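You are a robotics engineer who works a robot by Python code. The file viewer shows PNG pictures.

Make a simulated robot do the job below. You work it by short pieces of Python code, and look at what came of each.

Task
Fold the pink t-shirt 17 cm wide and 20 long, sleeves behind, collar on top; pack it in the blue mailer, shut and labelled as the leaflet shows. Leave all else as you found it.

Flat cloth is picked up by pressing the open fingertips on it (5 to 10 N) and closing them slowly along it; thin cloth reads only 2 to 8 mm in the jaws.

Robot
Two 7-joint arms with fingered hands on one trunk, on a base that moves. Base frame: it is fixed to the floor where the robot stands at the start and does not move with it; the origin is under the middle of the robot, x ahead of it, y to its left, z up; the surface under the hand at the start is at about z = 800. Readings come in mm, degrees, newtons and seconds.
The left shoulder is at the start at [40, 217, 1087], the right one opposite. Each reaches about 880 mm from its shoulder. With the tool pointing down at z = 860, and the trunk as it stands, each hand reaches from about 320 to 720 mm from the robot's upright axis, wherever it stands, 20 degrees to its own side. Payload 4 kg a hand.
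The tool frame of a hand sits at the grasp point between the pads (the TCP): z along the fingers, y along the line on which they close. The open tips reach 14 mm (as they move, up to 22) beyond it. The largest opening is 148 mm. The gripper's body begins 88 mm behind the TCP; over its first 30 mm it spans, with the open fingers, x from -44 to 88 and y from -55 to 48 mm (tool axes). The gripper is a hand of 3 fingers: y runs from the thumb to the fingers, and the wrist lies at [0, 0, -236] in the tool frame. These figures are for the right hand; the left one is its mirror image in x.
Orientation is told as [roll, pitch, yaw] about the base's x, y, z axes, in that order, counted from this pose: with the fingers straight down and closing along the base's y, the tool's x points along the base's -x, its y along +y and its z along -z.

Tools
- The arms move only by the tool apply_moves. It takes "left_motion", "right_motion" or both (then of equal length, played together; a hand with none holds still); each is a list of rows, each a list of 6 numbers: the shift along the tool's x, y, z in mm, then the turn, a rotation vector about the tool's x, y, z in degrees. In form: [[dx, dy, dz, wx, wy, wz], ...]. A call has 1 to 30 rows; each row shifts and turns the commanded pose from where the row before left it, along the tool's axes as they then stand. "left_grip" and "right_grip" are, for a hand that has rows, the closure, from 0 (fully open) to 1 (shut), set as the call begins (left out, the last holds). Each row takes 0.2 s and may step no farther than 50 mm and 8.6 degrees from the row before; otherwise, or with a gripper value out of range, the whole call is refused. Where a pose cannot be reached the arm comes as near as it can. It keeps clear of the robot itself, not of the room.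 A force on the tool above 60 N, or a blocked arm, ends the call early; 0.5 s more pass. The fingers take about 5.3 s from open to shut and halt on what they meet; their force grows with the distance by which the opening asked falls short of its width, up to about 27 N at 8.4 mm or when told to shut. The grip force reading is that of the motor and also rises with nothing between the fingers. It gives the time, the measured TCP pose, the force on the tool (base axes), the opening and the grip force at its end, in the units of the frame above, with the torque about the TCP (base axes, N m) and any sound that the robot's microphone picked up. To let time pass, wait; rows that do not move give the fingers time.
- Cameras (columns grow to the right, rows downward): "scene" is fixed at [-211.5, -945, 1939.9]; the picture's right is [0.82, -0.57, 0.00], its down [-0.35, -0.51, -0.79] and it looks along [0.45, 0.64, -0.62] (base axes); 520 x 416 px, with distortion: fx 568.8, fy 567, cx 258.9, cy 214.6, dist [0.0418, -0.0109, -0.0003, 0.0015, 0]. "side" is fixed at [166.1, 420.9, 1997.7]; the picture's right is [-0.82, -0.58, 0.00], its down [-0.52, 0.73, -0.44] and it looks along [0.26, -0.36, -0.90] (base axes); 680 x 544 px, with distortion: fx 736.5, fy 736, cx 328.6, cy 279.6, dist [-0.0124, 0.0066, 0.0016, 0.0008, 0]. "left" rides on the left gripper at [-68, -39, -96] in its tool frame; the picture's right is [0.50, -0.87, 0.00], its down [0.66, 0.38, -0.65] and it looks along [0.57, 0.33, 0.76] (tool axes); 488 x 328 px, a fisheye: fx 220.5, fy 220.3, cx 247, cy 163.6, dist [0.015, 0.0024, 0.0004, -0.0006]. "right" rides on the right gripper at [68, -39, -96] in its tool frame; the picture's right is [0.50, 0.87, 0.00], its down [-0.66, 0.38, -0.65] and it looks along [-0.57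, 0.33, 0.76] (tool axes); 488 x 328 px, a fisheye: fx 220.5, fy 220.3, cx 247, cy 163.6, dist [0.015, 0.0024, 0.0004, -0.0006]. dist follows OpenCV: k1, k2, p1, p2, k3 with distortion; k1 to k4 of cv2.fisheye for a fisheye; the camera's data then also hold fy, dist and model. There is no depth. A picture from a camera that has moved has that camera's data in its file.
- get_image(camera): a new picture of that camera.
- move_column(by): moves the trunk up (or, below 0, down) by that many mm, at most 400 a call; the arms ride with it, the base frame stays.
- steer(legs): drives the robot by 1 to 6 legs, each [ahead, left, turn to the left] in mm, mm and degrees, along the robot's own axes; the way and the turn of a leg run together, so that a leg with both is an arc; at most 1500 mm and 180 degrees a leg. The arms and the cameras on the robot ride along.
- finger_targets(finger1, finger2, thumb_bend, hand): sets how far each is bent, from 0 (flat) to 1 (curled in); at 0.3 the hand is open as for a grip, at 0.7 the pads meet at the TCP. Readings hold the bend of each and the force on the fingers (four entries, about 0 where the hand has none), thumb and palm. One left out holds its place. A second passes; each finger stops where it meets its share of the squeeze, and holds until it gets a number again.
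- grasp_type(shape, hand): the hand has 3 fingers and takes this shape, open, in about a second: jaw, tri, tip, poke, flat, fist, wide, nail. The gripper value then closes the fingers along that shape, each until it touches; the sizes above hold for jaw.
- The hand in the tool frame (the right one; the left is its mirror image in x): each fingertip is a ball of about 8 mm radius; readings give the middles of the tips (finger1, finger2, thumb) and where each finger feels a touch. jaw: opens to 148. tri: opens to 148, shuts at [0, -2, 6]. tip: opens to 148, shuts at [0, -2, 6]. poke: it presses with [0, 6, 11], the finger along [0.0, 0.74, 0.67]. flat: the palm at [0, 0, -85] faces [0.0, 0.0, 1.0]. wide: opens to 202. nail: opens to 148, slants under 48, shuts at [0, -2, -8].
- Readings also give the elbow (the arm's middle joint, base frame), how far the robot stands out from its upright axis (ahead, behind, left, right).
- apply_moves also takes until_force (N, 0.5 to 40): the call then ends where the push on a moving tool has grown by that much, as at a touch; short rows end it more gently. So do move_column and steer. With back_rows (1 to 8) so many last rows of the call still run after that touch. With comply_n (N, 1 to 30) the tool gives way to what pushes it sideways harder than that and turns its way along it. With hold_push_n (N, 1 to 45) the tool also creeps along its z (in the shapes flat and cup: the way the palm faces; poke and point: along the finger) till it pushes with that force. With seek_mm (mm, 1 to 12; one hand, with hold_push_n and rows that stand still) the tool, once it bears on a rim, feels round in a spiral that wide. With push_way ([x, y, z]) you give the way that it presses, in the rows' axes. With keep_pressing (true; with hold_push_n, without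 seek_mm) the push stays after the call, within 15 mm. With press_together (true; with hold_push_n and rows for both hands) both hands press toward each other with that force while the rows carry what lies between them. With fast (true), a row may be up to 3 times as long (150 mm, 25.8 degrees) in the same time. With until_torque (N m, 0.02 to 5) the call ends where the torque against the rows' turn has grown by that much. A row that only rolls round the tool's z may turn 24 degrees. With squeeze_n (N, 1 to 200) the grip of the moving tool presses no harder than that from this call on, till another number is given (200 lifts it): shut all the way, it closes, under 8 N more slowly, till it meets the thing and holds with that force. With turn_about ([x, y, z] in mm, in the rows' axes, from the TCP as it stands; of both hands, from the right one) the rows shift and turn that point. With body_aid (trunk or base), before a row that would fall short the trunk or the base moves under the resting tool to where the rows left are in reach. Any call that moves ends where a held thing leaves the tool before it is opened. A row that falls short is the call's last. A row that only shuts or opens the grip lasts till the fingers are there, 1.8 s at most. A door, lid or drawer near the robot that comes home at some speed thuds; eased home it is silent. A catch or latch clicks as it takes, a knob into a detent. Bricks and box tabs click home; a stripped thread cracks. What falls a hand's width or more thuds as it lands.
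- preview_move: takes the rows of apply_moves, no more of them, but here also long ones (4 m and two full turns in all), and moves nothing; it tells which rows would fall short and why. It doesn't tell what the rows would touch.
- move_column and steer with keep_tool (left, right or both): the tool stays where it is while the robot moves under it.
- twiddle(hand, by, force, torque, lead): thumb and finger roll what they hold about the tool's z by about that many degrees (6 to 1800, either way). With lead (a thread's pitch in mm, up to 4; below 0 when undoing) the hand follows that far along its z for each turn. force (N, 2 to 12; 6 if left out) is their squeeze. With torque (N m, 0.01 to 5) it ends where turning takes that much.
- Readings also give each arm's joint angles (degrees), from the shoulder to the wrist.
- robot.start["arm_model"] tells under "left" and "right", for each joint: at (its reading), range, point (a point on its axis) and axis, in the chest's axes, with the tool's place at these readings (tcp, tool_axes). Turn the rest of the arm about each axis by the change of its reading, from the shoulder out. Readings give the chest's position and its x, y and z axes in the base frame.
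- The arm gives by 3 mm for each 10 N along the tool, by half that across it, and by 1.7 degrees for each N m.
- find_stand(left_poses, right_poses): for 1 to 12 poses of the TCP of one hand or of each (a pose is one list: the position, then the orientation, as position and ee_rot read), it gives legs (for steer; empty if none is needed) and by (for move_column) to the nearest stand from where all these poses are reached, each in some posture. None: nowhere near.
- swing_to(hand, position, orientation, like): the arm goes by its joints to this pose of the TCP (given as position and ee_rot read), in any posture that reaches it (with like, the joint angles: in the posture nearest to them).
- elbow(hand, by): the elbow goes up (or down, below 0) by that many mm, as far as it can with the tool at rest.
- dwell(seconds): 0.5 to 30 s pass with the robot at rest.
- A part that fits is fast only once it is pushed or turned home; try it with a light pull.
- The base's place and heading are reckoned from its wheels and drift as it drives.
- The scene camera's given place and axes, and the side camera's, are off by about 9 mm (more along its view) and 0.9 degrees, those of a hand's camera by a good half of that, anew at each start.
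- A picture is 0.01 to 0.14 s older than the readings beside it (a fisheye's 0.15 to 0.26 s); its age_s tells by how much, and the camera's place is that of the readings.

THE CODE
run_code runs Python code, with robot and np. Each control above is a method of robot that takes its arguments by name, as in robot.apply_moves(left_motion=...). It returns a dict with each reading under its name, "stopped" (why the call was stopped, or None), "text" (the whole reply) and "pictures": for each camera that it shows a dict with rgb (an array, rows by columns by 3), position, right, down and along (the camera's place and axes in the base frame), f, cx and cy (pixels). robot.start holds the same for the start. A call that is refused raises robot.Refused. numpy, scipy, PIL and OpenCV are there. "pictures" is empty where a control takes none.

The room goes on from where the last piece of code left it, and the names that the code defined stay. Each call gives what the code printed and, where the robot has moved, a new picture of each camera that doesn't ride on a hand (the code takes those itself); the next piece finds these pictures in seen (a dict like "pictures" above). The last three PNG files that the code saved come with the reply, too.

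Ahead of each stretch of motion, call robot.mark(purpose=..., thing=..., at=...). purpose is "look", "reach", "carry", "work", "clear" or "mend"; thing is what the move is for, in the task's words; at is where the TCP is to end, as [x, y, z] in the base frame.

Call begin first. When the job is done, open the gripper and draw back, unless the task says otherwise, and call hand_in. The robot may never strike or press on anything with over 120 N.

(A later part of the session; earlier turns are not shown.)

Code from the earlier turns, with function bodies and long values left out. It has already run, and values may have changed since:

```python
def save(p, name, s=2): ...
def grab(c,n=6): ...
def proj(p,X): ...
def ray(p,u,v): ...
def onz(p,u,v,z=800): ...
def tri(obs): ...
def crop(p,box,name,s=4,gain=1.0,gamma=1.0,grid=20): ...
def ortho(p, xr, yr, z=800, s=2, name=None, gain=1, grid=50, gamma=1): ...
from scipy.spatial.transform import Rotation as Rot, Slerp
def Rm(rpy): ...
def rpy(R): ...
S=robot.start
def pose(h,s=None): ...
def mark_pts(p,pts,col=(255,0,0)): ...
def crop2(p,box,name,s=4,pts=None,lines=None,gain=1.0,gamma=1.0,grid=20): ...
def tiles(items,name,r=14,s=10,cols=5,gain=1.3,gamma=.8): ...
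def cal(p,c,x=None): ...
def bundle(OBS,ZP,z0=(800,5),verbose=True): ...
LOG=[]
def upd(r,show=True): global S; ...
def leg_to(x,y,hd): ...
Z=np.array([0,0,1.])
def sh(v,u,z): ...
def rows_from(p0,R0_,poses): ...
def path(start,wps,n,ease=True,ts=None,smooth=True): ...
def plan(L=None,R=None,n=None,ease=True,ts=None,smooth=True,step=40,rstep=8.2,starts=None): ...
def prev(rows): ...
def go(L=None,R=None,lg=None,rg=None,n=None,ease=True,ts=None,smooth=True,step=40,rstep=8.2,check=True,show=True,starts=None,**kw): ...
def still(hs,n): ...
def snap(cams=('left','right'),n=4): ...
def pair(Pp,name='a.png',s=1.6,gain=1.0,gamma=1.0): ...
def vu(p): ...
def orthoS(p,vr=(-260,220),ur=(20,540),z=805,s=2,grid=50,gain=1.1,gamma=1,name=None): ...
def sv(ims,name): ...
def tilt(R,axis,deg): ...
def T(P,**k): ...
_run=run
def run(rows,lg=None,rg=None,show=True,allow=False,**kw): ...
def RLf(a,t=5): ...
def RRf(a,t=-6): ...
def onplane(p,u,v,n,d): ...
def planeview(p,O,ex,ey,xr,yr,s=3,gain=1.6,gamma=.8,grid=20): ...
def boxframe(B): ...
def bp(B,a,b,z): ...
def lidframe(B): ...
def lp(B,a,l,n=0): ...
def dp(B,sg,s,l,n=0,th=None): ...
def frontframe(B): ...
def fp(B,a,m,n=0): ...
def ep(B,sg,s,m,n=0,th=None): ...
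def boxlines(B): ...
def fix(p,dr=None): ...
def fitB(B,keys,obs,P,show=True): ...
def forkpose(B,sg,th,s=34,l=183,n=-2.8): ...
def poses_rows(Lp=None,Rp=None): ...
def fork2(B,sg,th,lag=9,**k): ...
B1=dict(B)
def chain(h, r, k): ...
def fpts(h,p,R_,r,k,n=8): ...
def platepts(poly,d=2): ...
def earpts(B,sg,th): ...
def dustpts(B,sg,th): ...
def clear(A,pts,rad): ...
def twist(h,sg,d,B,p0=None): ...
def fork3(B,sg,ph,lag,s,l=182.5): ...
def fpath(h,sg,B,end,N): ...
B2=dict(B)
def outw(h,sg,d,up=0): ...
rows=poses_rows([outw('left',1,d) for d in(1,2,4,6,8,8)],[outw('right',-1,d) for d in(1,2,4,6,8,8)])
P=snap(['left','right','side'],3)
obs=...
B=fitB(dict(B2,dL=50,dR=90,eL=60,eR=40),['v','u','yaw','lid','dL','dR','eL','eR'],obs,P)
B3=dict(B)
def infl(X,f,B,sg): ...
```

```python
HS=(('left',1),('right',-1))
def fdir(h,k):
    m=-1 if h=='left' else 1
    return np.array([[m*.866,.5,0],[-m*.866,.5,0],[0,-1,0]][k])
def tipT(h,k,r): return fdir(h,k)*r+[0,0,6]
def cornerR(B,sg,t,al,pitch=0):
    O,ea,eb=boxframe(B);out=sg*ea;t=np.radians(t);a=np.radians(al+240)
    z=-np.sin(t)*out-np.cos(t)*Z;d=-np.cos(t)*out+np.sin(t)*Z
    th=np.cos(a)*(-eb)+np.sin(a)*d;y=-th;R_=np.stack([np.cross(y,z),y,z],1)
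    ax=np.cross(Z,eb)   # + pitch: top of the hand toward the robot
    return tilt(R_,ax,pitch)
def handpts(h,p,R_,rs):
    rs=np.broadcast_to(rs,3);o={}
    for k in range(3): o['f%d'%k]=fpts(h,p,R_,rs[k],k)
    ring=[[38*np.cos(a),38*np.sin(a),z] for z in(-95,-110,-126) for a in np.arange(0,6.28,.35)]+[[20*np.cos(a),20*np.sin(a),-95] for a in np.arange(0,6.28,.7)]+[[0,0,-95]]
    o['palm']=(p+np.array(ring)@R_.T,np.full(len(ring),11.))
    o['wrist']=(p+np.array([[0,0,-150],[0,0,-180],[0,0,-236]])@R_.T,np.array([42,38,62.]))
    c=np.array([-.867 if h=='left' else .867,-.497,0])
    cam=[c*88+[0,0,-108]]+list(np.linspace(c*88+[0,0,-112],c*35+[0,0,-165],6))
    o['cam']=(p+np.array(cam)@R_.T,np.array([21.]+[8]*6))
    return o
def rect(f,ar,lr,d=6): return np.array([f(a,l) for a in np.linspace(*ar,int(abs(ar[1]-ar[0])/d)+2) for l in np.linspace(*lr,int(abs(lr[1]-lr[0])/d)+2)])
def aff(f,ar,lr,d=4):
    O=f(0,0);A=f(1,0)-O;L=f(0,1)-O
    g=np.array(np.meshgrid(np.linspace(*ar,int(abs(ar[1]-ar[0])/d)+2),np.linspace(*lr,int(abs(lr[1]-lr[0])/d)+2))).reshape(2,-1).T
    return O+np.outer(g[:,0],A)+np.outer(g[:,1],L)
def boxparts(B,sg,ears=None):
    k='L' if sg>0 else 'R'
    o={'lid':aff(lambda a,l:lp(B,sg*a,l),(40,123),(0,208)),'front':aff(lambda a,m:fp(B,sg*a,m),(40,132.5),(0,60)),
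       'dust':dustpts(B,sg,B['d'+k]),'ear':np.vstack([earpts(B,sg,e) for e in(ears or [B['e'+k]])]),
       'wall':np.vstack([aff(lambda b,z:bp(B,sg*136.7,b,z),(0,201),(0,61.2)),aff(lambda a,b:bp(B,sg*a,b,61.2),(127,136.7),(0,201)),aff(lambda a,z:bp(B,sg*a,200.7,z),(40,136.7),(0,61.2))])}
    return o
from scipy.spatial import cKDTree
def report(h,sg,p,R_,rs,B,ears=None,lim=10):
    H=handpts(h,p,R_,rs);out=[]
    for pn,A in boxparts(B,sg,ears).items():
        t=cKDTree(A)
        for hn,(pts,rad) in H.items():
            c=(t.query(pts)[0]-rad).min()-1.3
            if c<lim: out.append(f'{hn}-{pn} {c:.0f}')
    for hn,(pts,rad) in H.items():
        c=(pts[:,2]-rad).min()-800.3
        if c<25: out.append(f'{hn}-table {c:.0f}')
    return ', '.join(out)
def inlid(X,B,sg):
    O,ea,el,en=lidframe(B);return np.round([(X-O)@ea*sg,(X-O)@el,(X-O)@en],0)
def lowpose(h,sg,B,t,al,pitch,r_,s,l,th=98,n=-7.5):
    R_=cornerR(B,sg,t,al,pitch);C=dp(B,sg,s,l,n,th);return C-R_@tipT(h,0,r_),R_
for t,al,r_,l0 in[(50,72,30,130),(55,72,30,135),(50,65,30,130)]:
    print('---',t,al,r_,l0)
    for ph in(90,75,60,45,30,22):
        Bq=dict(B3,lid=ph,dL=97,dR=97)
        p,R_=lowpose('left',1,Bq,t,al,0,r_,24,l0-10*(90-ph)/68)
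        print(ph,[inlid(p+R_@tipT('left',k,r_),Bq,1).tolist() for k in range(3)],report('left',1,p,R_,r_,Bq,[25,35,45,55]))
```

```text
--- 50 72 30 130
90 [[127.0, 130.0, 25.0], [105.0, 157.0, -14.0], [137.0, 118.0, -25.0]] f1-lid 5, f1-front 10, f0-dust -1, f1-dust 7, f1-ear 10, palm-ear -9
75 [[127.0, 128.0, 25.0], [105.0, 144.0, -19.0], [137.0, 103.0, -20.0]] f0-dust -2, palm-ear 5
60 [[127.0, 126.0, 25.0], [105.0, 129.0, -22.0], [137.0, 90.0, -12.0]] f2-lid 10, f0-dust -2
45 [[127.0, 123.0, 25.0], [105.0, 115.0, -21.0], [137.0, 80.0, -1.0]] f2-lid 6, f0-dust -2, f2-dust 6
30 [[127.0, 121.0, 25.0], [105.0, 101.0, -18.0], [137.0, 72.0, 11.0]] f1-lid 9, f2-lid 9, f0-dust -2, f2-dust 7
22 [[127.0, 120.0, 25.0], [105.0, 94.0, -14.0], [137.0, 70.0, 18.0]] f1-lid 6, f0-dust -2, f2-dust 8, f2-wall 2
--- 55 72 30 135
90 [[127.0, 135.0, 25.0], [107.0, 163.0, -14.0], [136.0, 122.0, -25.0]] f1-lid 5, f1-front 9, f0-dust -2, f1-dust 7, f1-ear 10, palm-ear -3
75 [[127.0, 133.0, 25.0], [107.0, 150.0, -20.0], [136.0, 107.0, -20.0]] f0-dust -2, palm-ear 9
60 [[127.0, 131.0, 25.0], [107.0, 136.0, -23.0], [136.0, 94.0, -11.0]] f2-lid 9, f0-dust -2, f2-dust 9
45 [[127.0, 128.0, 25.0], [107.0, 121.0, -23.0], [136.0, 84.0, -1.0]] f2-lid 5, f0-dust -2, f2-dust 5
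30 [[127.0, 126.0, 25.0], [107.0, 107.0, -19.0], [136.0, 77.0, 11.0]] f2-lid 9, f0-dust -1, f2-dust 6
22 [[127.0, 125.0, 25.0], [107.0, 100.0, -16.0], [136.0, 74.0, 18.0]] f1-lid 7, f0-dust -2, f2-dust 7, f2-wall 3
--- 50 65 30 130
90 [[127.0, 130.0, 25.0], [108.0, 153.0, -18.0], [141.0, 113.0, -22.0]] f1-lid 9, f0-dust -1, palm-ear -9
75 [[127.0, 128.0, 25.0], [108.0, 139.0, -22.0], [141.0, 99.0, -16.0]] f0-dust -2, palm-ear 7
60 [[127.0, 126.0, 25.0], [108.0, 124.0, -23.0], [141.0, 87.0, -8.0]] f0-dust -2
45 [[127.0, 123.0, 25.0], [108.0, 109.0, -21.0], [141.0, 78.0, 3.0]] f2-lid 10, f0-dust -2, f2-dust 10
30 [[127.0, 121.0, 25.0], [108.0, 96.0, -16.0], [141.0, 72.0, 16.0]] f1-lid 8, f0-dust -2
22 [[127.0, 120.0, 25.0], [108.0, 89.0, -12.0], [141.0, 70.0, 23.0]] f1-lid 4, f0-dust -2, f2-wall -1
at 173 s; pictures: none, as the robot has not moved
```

```python
RC=27
for ph in(90,75,60,45,35,28):
    Bq=dict(B3,lid=ph,dL=97,dR=97);k=(90-ph)/62
    p,R_=lowpose('left',1,Bq,64-14*k,72,0,RC,24,131-9*k)
    print(ph,[inlid(p+R_@tipT('left',k,RC),Bq,1).tolist() for k in range(3)],report('left',1,p,R_,RC,Bq,[25,35,45,55]))
def lidpt(B,sg,a,l,n): return lp(B,sg*a,l,n)
def approach(h,sg,B):
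    p,R_=pose(h);Rf=cornerR(B,sg,64,72)
    sl=lambda k:Rot.from_rotvec(k*Rot.from_matrix(Rf@R_.T).as_rotvec()).as_matrix()@R_
    pe,_=lowpose(h,sg,B,64,72,0,RC,26,131,th=14)
    return [(lidpt(B,sg,150,181,80),sl(.04)),(lidpt(B,sg,215,165,92),sl(.4)),(lidpt(B,sg,236,143,35),sl(.85)),(lidpt(B,sg,205,136,-24),Rf),(pe,Rf)]
W={h:approach(h,sg,B3) for h,sg in HS}
rows=plan(W['left'],W['right'],step=30);N=len(rows['left']);print(N,prev(rows))
for h,sg in HS:
    for i,(p,R_) in enumerate(path(pose(h),W[h],N,True,None,True)):
        print(h,i,inlid(p,B3,sg),'|',report(h,sg,p,R_,RC,dict(B3,dL=35,dR=35),[25,40,55],6),'|',report(h,sg,p,R_,RC,dict(B3,dL=58,dR=58),[55],3))
```

```text
90 [[127.0, 131.0, 25.0], [113.0, 159.0, -10.0], [133.0, 118.0, -20.0]] f1-lid 1, f0-dust -2, f1-dust 2, palm-ear 6
75 [[127.0, 129.0, 25.0], [112.0, 146.0, -16.0], [134.0, 105.0, -15.0]] f1-lid 7, f2-lid 10, f0-dust -2, f2-dust 10
60 [[127.0, 127.0, 25.0], [110.0, 132.0, -18.0], [135.0, 94.0, -8.0]] f1-lid 10, f2-lid 5, f0-dust -2, f2-dust 5
45 [[127.0, 124.0, 25.0], [109.0, 118.0, -18.0], [136.0, 85.0, 2.0]] f1-lid 9, f2-lid 4, f0-dust -2, f2-dust 4
35 [[127.0, 123.0, 25.0], [108.0, 109.0, -15.0], [136.0, 80.0, 9.0]] f1-lid 6, f2-lid 7, f0-dust -2, f2-dust 5
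28 [[127.0, 122.0, 25.0], [107.0, 103.0, -13.0], [136.0, 78.0, 14.0]] f1-lid 4, f0-dust -1, f2-dust 6
18 every row is in reach
left fingertips at the last pose, as now bent (base frame): [[512.0, 187.0, 994.0], [548.0, 172.0, 1023.0], [558.0, 193.0, 981.0]]
right fingertips at the last pose, as now bent (base frame): [[523.0, -112.0, 994.0], [549.0, -102.0, 1017.0], [559.0, -118.0, 984.0]]
left 0 [126. 183.  52.] | f2-dust 5, f2-ear -10 | f2-dust -6, f2-ear -10
left 1 [135. 183.  66.] | f2-ear -6 | f2-dust 1, f2-ear -6
left 2 [146. 181.  78.] |  | 
left 3 [160. 180.  83.] |  | 
left 4 [178. 176.  87.] |  | 
left 5 [196. 172.  90.] |  | 
left 6 [211. 167.  92.] |  | 
left 7 [220. 162.  90.] |  | 
left 8 [227. 157.  81.] |  | 
left 9 [232. 151.  67.] |  | 
left 10 [235. 146.  49.] |  | 
left 11 [236. 142.  32.] |  | 
left 12 [228. 139.   5.] |  | 
left 13 [214. 136. -18.] |  | 
left 14 [200. 136. -25.] |  | 
left 15 [183. 136. -27.] |  | 
left 16 [167. 137. -27.] |  | 
left 17 [153. 138. -27.] |  | 
right 0 [135. 183.  44.] | f2-dust -8, f2-ear -9 | f2-ear -0
right 1 [140. 182.  61.] | f2-dust 5, f2-ear -5 | f2-dust 2, f2-ear -5
right 2 [146. 181.  76.] | f2-ear 6 | 
right 3 [156. 180.  83.] |  | 
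right 4 [173. 177.  87.] |  | 
right 5 [193. 172.  90.] |  | 
right 6 [210. 167.  92.] |  | 
right 7 [219. 162.  91.] |  | 
right 8 [226. 157.  82.] |  | 
right 9 [232. 151.  67.] |  | 
right 10 [235. 146.  50.] |  | 
right 11 [236. 142.  32.] |  | 
right 12 [228. 139.   5.] |  | 
right 13 [214. 136. -18.] |  | 
right 14 [200. 136. -25.] |  | 
right 15 [183. 136. -26.] |  | 
right 16 [167. 137. -27.] |  | 
right 17 [153. 138. -27.] |  |
at 173 s; pictures: scene, side
```

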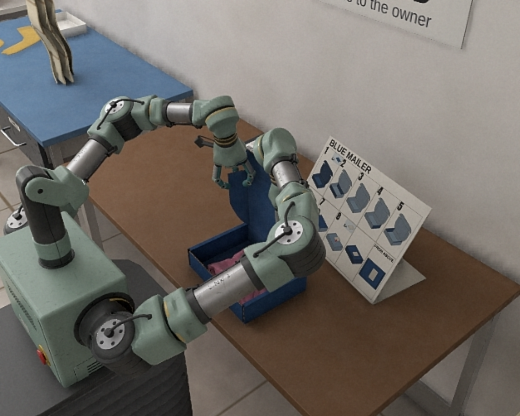

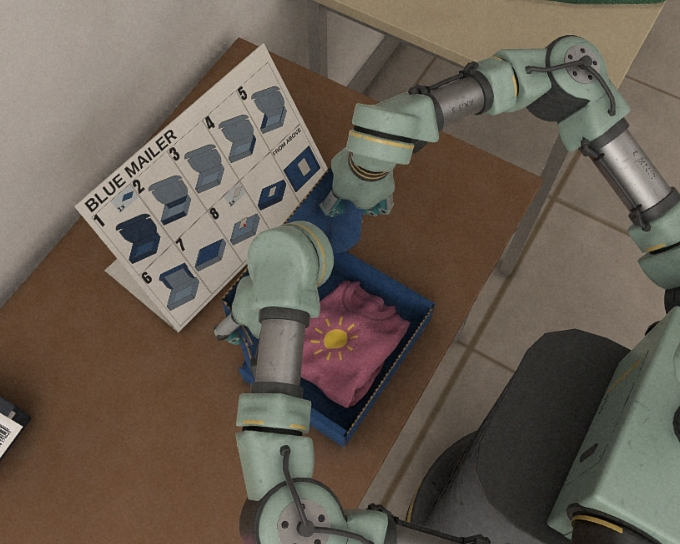

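```python
import re
def follow(Lp=None,Rp=None,lg=None,rg=None,show=True,**kw):
    while True:
        rows=poses_rows(Lp,Rp);r=_run(rows,lg,rg,False,**kw);st=r['stopped']
        if st and 'held thing left' in str(st):
            k=int(re.search(r'stopped in row (\d+)',r['text']).group(1))
            h='left' if Lp else 'right';Q=Lp or Rp
            d=[np.linalg.norm(q[0]-pose(h)[0])+2*np.degrees(Rot.from_matrix(q[1].T@pose(h)[1]).magnitude()) for q in Q[:k]]
            d0=int(np.argmin(d));k=d0+1 if d[d0]<3 else d0
            Lp=Lp and Lp[k:];Rp=Rp and Rp[k:]
            if not(Lp or Rp): break
            # keep each row within the limits
            for h,Q in(('left',Lp),('right',Rp)):
                pass
            A=np.array([v[0] for v in poses_rows(Lp,Rp).values()])
            if np.linalg.norm(A[:,:3],axis=1).max()>49 or np.linalg.norm(A[:,3:],axis=1).max()>8.5:
                mid=lambda h,Q:[path(pose(h),[Q[0]],2,False)[0]]+Q if Q else Q
                Lp,Rp=mid('left',Lp),mid('right',Rp)
            continue
        break
    if show: upd(r,True);LOG.pop()
    return r
PL={h:path(pose(h),W[h],18,True,None,True) for h,_ in HS}
robot.mark(purpose='reach',thing='dust flaps and lid of the blue mailer',at=[float(x) for x in PL['left'][-1][0]])
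r=follow(PL['left'],PL['right'],0.745,0.745)
print(S['left_finger forces'],S['right_finger forces'],S['left_fingertips'],S['right_fingertips'])
P=snap(['left','right','side','scene'],3)
B=dict(B3,dL=40,dR=40,eL=35,eR=35)
crop2(P['left'],(40,0,450,328),'l.png',3,lines=boxlines(B),gain=1.5,gamma=.8)
crop2(P['right'],(40,0,450,328),'r.png',3,lines=boxlines(B),gain=1.5,gamma=.8)
crop2(P['side'],(150,100,480,460),'side.png',3,lines=None,gain=1.5,gamma=.8)
```

```text
t 177.7 stopped None base [-86.2, -8.9, 4.1] chest z 1085.8
  left [539.4, 190.0, 1001.7] [56.3, 37.1, 158.4] F [1.8, 3.7, 3.4] gap 36.3 gf 0.2 elb [256.0, 391.0, 1066.0] q [84.1, 30.1, -63.4, 41.1, -84.3, 111.3, 23.2]
  right [542.5, -115.2, 1002.4] [56.7, -37.0, 22.0] F [0.2, 0.8, -1.2] gap 36.6 gf 0.1 elb [280.0, -413.0, 1047.0] q [79.7, 39.4, -62.5, 64.0, -76.0, 90.6, 45.5]
  * left joints allow a turn about the tool's z of [190.0, -150.0]
  * right joints allow a turn about the tool's z of [130.0, -210.0]
[0.1, 0.1, 0.1, 0.1, 0.0, 0.0] [0.1, 0.0, 0.0, 0.1, 0.1, 0.0] [[-22.3, 12.8, 5.4], [22.4, 13.0, 5.6], [0.3, -26.2, 5.8]] [[23.6, 14.3, 6.4], [-22.7, 12.2, 5.8], [-0.9, -27.5, 6.5]]
at 178 s; pictures: scene, side, l.png, r.png, side.png
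```

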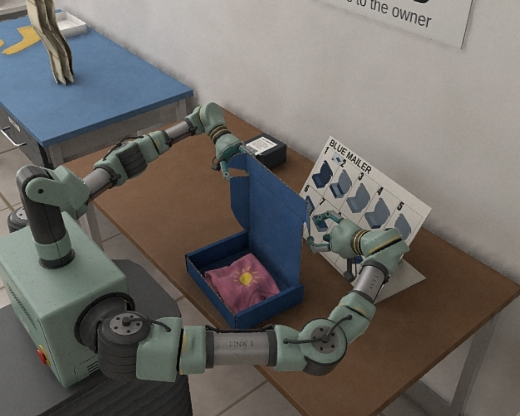

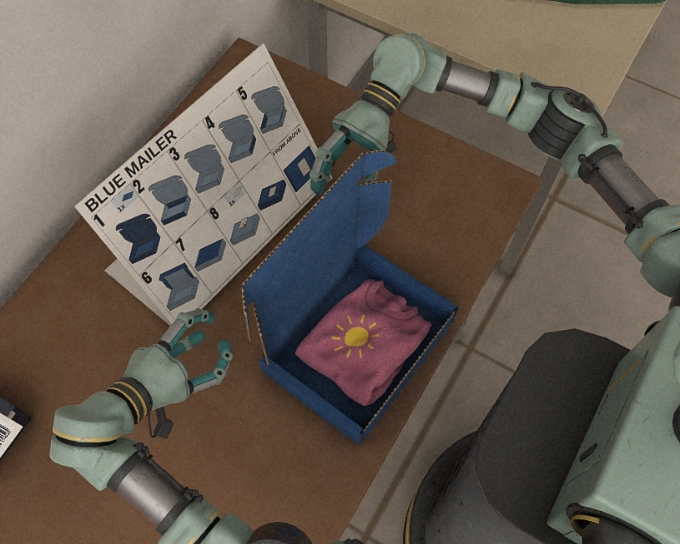

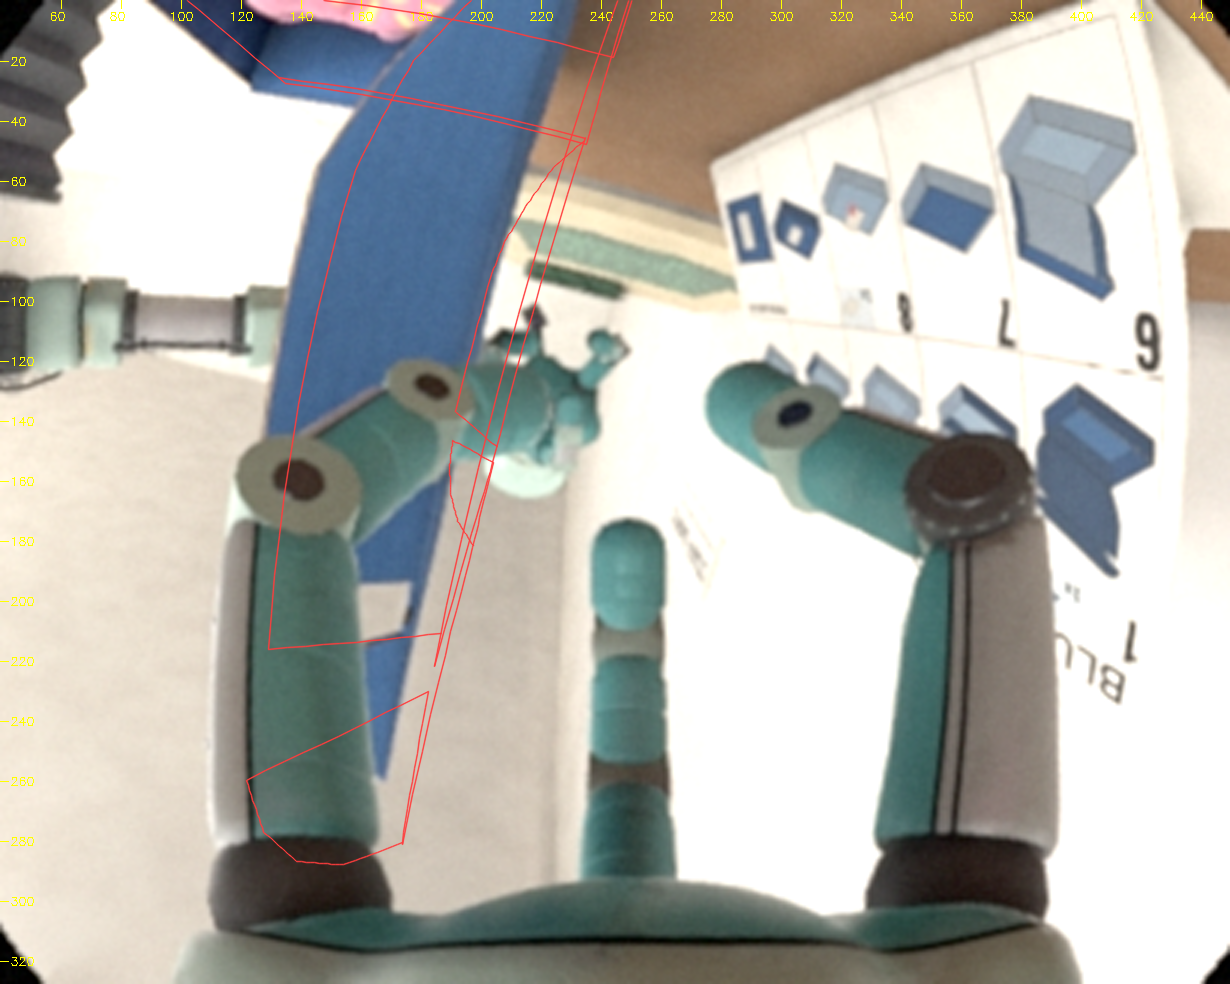

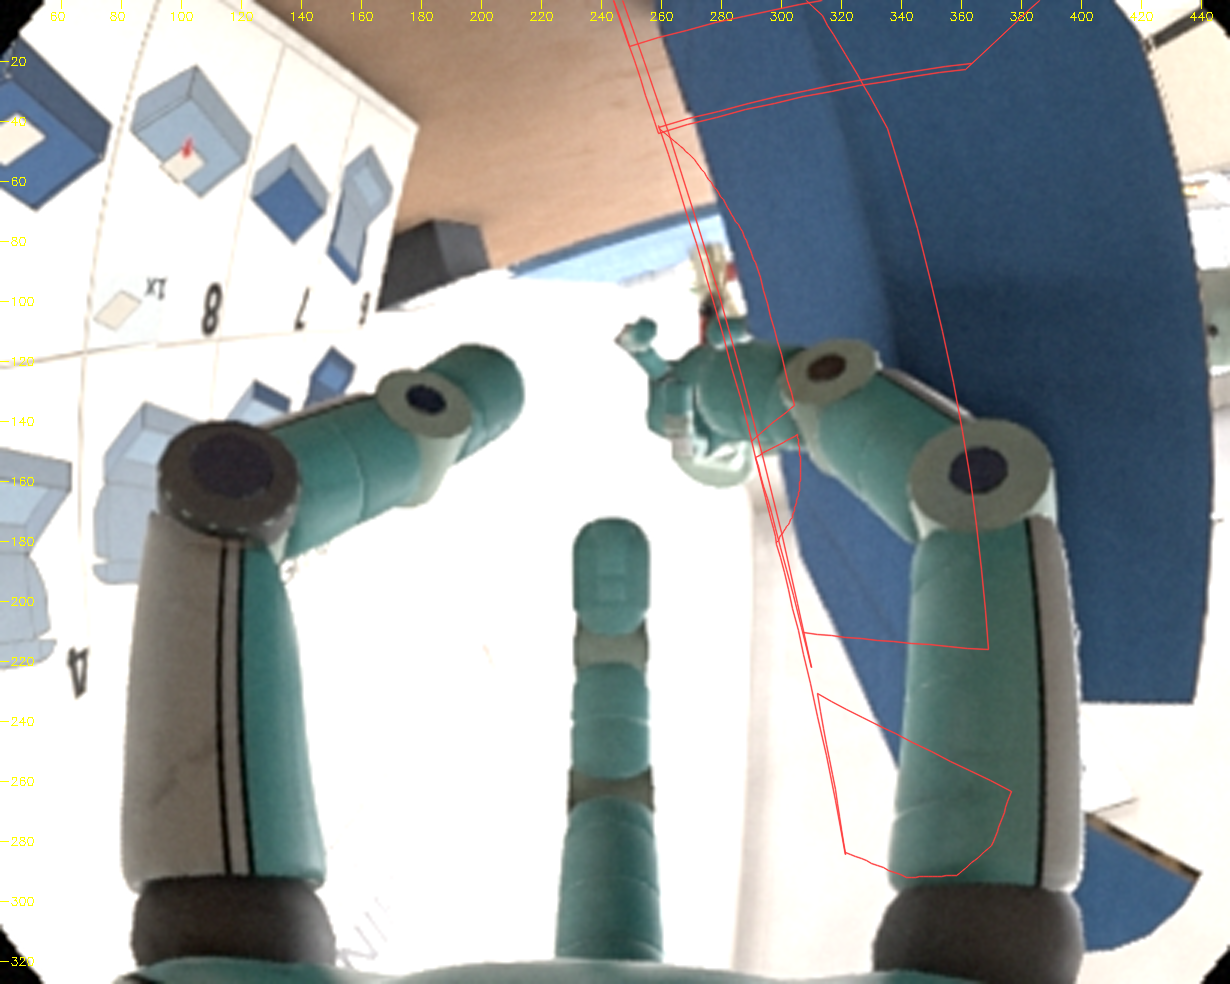

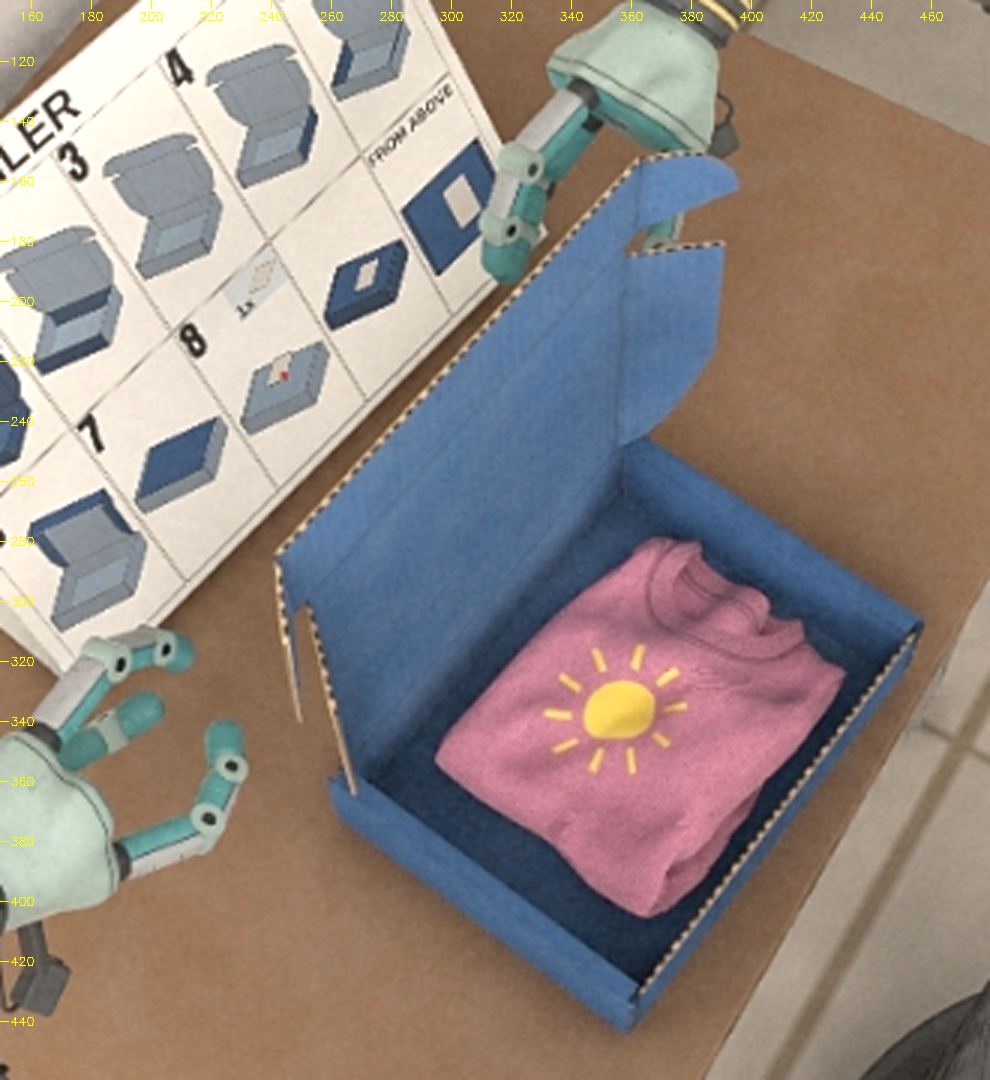

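```python
P['side']=fix(P['side']);P['scene']=fix(P['scene'])
o_side=[('side',lambda b:bp(b,138,b['D'],0),(359,444.5)),('side',lambda b:bp(b,-138,b['D'],b['H']),(457.2,308.3)),('side',lambda b:bp(b,138,-1.5,b['H']),(259.5,360.5)),
('side',lambda b:fp(b,132.5,61),(242,284.7)),('side',lambda b:fp(b,-132.5,61),(362.4,153)),('side',lambda b:ep(b,-1,56.5,4.5),(395.7,162.7)),('side',lambda b:ep(b,1,56.5,4.5),(249.4,339.7)),
('side',lambda b:dp(b,-1,52.5,189.5),(391,180.4)),('side',lambda b:dp(b,-1,0,197.5),(358,184.7)),('side',lambda b:dp(b,1,52.5,95),(267.7,364))]
o_hand=[('left',lambda b:dp(b,1,52.5,95),(146,54.5)),('left',lambda b:dp(b,1,0,197.5),(176.5,193.5)),('left',lambda b:fp(b,132.5,61),(167.5,259)),('right',lambda b:dp(b,-1,52.5,189.5),(437,234)),('right',lambda b:ep(b,-1,56.5,4.5),(439,291))]
K=['v','u','yaw','lid','dL','dR','eL','eR']
Bs=fitB(dict(B3,dL=50,dR=50,eL=45,eR=45),K,o_side,P)
B=fitB(Bs,K,o_side+o_hand,P)
B4=dict(B)
crop2(P['left'],(40,0,450,328),'l.png',3,lines=boxlines(B),gain=1.5,gamma=.8)
crop2(P['right'],(40,0,480,328),'r.png',3,lines=boxlines(B),gain=1.5,gamma=.8)
crop2(P['scene'],(160,110,400,350),'sc.png',4,lines=boxlines(B),gain=1.5,gamma=.8)
for h,sg in HS: print(h,[inlid(pose(h)[0]+pose(h)[1]@np.array(t),B,sg).tolist() for t in S[h+'_fingertips']])
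print([np.round(vu(bp(B,s*138,202,0))) for s in(1,-1)])
```

```text
{'v': np.float64(-27.2), 'u': np.float64(-326.7), 'yaw': np.float64(-6.5), 'lid': np.float64(91.4), 'dL': np.float64(51.2), 'dR': np.float64(37.0), 'eL': np.float64(43.1), 'eR': np.float64(28.5)} res [[-0.2, 1.2], [0.2, -0.7], [0.3, 0.1], [0.5, -0.7], [0.2, -0.3], [-0.2, 0.1], [0.1, 0.7], [-0.4, 0.2], [-0.2, 0.8], [-0.3, -1.2]]
{'v': np.float64(-24.6), 'u': np.float64(-325.6), 'yaw': np.float64(-6.5), 'lid': np.float64(91.0), 'dL': np.float64(48.9), 'dR': np.float64(35.7), 'eL': np.float64(44.8), 'eR': np.float64(27.9)} res [[-1.9, 0.9], [-1.5, -1.0], [-1.4, -0.1], [-0.6, -0.3], [-0.8, 0.0], [-1.5, 0.1], [0.1, 0.9], [-1.9, -0.2], [-1.4, 1.0], [-3.2, -0.9], [-3.1, 8.1], [-0.6, -2.3], [-0.7, -2.2], [0.4, -0.3], [1.6, 0.8]]
left [[183.0, 132.0, -16.0], [171.0, 159.0, -49.0], [191.0, 120.0, -59.0]]
right [[116.0, 133.0, -29.0], [102.0, 160.0, -64.0], [120.0, 120.0, -76.0]]
[array([-210., -166.,  800.]), array([-241., -440.,  800.])]
at 178 s; pictures: l.png, r.png, sc.png
```

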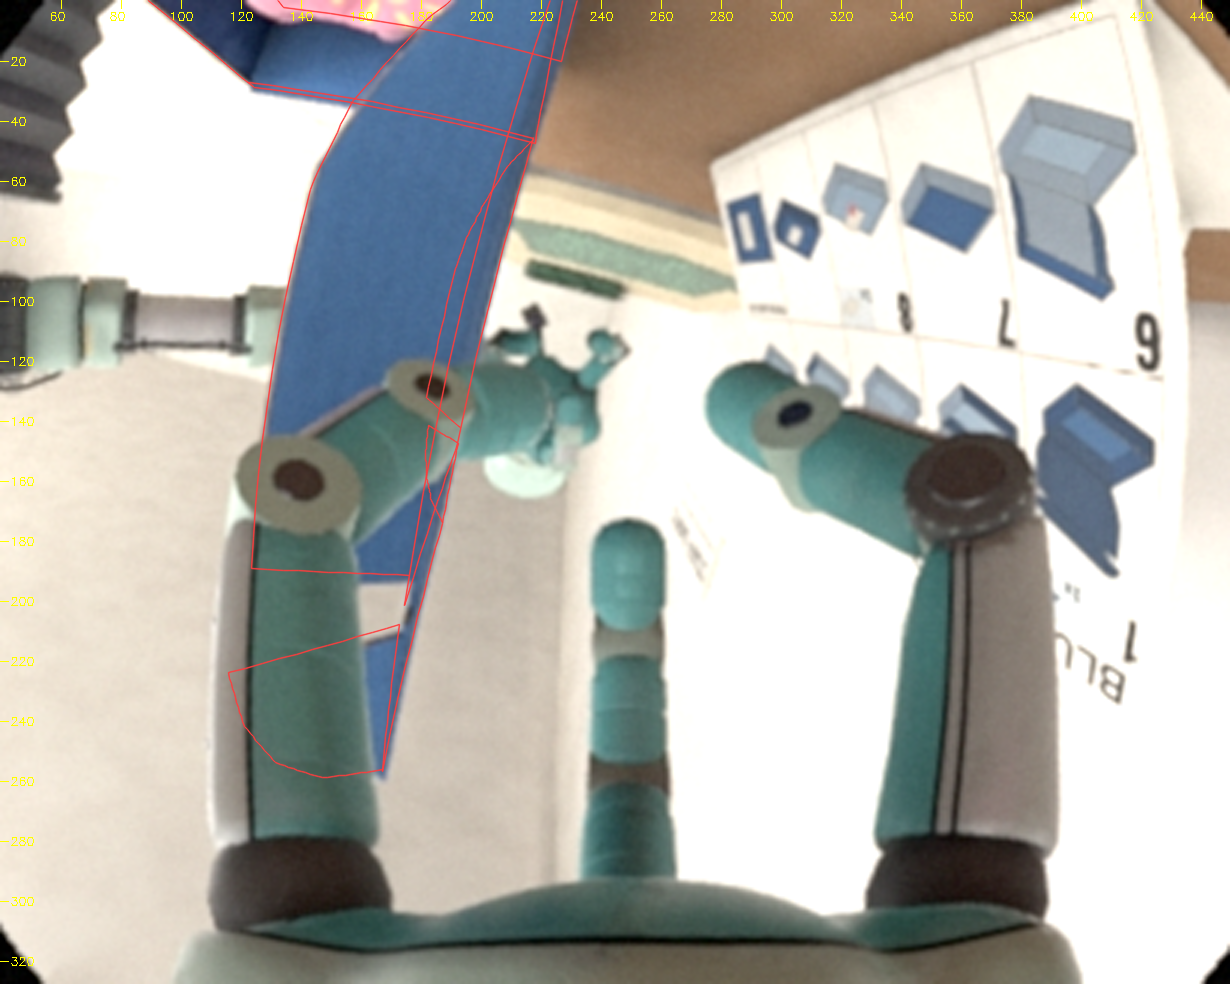

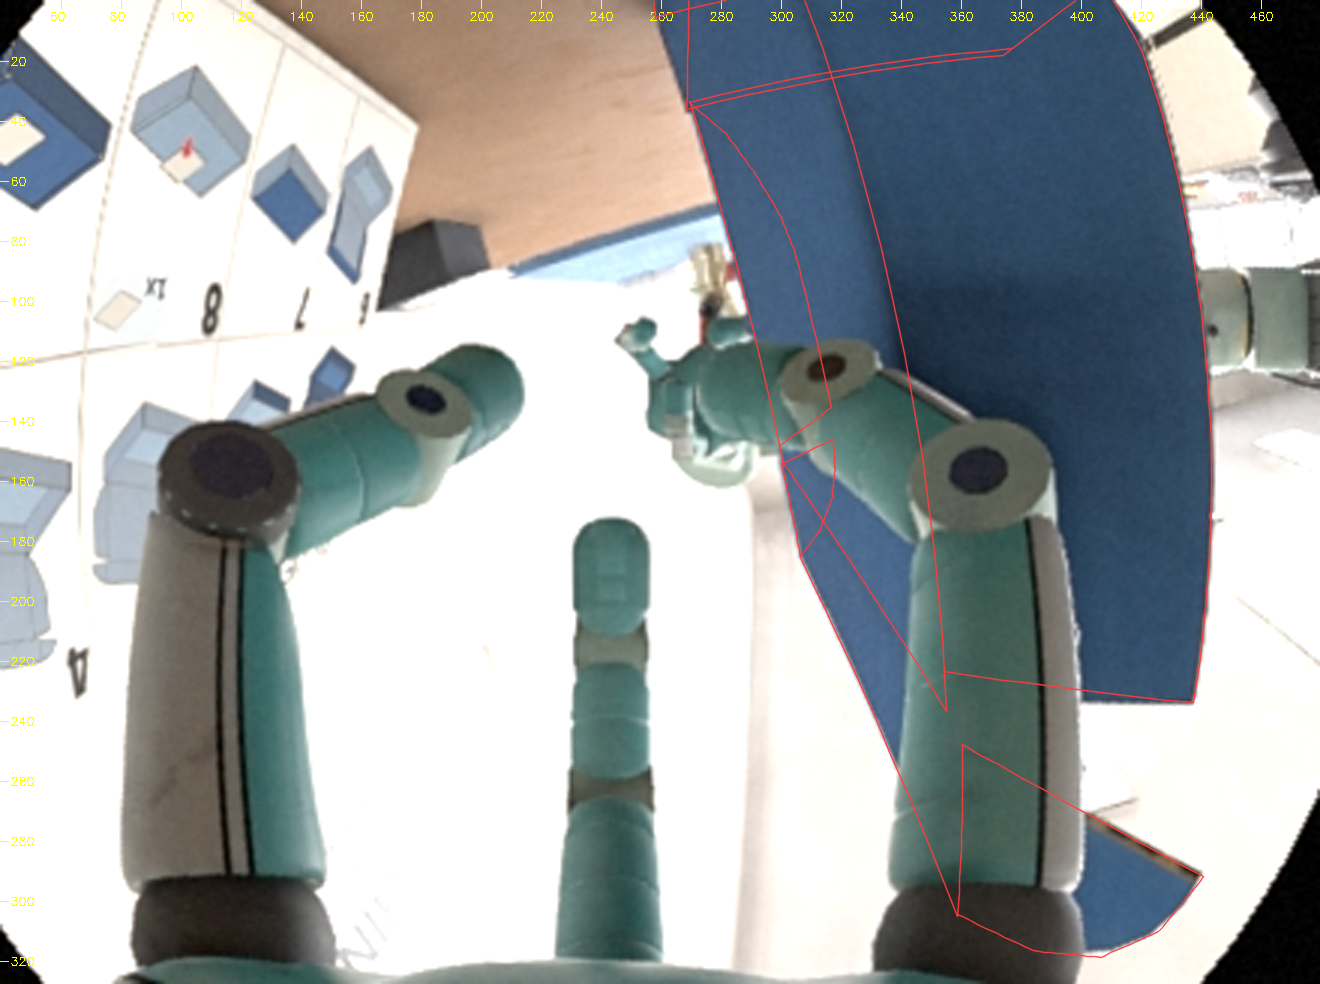

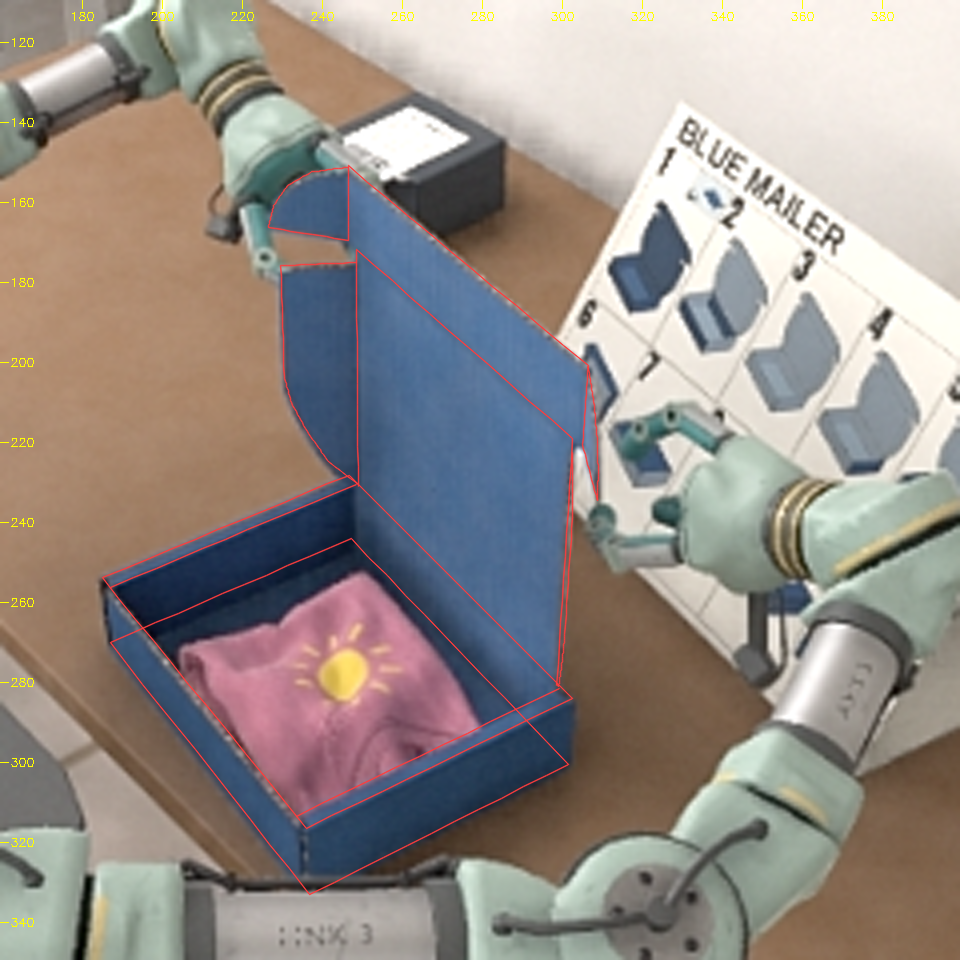

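```python
B4=dict(B4,v=-25.0,lid=91)
RC=26.5
def sweep(h,sg,B):
    w=[lowpose(h,sg,B,64,72,0,RC,33,131,th=t) for t in(22,)]
    a=path(pose(h),w,4,False)
    b=[lowpose(h,sg,B,64,72,0,RC,25+8*min(1,(105-t)/66),131,th=t) for t in np.linspace(34,105,8)]
    return a+b
PL={h:sweep(h,sg,B4) for h,sg in HS}
for h,sg in HS:
    for i,(p,R_) in enumerate(PL[h]):
        th=max(B4['dL' if sg>0 else 'dR'],0 if i<4 else np.linspace(34,105,8)[i-4])
        print(h,i,inlid(p+R_@tipT(h,0,RC),B4,sg),report(h,sg,p,R_,RC,dict(B4,dL=th,dR=th),None,6))
print(prev(poses_rows(PL['left'],PL['right'])))
```

```text
left 0 [176. 131. -10.] 
left 1 [170. 131.  -5.] 
left 2 [163. 131.   0.] 
left 3 [156. 131.   5.] 
left 4 [155. 131.  12.] 
left 5 [151. 131.  17.] f0-dust 1
left 6 [147. 131.  21.] f0-dust -1
left 7 [143. 131.  24.] f1-lid 3, f0-dust -1, f1-dust 3
left 8 [138. 131.  26.] f1-lid -1, f0-dust -1, f1-dust -0
left 9 [133. 131.  27.] f1-lid -2, f0-dust -1, f1-dust -1
left 10 [128. 131.  27.] f1-lid -2, f0-dust -1, f1-dust -1
left 11 [124. 131.  26.] f1-lid -1, f0-dust -1, f1-dust 0
right 0 [126. 132. -22.] 
right 1 [136. 132. -13.] 
right 2 [146. 131.  -4.] 
right 3 [156. 131.   5.] 
right 4 [155. 131.  12.] f0-dust -0
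right 5 [151. 131.  17.] f0-dust -1
right 6 [147. 131.  21.] f0-dust -1
right 7 [143. 131.  24.] f1-lid 3, f0-dust -1, f1-dust 3
right 8 [138. 131.  26.] f1-lid -1, f0-dust -1, f1-dust -0
right 9 [133. 131.  27.] f1-lid -2, f0-dust -1, f1-dust -1
right 10 [128. 131.  27.] f1-lid -2, f0-dust -1, f1-dust -1
right 11 [124. 131.  26.] f1-lid -1, f0-dust -1, f1-dust 0, palm-ear 4
every row is in reach
left fingertips at the last pose, as now bent (base frame): [[470.0, 130.0, 994.0], [503.0, 115.0, 1022.0], [513.0, 134.0, 982.0]]
right fingertips at the last pose, as now bent (base frame): [[458.0, -117.0, 994.0], [494.0, -105.0, 1022.0], [503.0, -126.0, 981.0]]
at 178 s; pictures: scene, side
```

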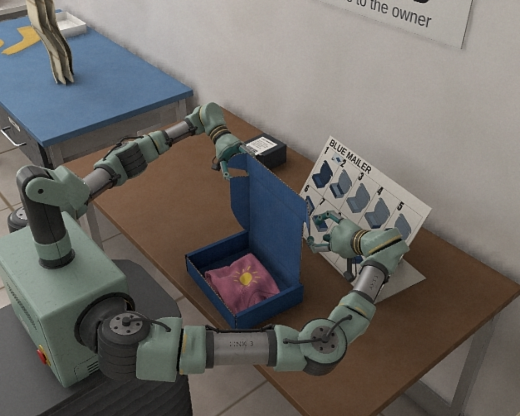

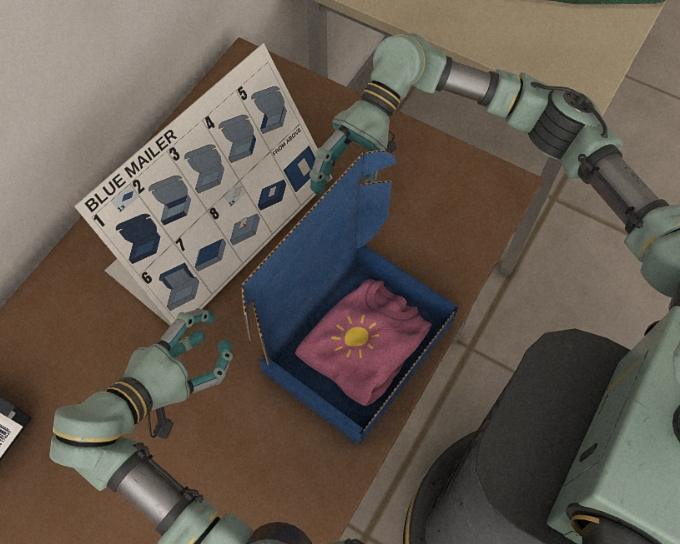

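```python
RC=29.5
def sweep(h,sg,B):
    w=[lowpose(h,sg,B,64,72,0,RC,32,129,th=22)]
    a=path(pose(h),w,4,False)
    b=[lowpose(h,sg,B,64,72,0,RC,24+8*min(1,(105-t)/66),129,th=t) for t in np.linspace(34,105,8)]
    return a+b
PL={h:sweep(h,sg,B4) for h,sg in HS}
robot.mark(purpose='work',thing='dust flaps of the blue mailer',at=[float(x) for x in PL['left'][-1][0]])
r=follow(PL['left'],PL['right'],0.71,0.71)
print(S['left_finger forces'],S['right_finger forces'],S['left_fingertips'],S['right_fingertips'])
P=snap(['left','right','side','scene'],3);P['side']=fix(P['side']);P['scene']=fix(P['scene'])
B=dict(B4,dL=100,dR=100)
crop2(P['left'],(40,0,450,328),'l.png',3,lines=boxlines(B),gain=1.5,gamma=.8)
crop2(P['right'],(40,0,450,328),'r.png',3,lines=boxlines(B),gain=1.5,gamma=.8)
crop2(P['side'],(200,130,480,460),'side.png',3.5,lines=None,gain=1.5,gamma=.8)
```

```text
t 181.4 stopped None base [-86.2, -8.9, 4.1] chest z 1085.8
  left [499.1, 130.5, 1000.8] [56.9, 36.8, 156.3] F [1.3, 3.4, 3.5] gap 42.2 gf 0.0 elb [241.0, 410.0, 1035.0] q [77.8, 33.4, -58.1, 64.0, -81.5, 98.5, 41.5]
  right [488.5, -121.8, 999.7] [56.6, -36.9, 19.5] F [1.1, 0.4, -1.3] gap 41.4 gf 0.0 elb [240.0, -463.0, 1030.0] q [73.9, 48.9, -58.9, 85.0, -74.5, 79.3, 59.9]
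  * right_touch [[41.6, 27.9, -2.9], None, None]
  * left joints allow a turn about the tool's z of [210.0, -130.0]
  * right joints allow a turn about the tool's z of [150.0, -230.0]
[0.0, 0.0, 0.0, 0.1, 0.0, 0.1] [0.8, 0.1, 0.0, 0.1, 0.1, 0.0] [[-26.2, 14.9, 5.9], [26.7, 14.5, 5.5], [-0.1, -28.6, 5.9]] [[25.9, 14.3, 6.6], [-25.8, 15.1, 6.3], [0.2, -29.9, 6.6]]
at 181 s; pictures: scene, side, l.png, r.png, side.png
```

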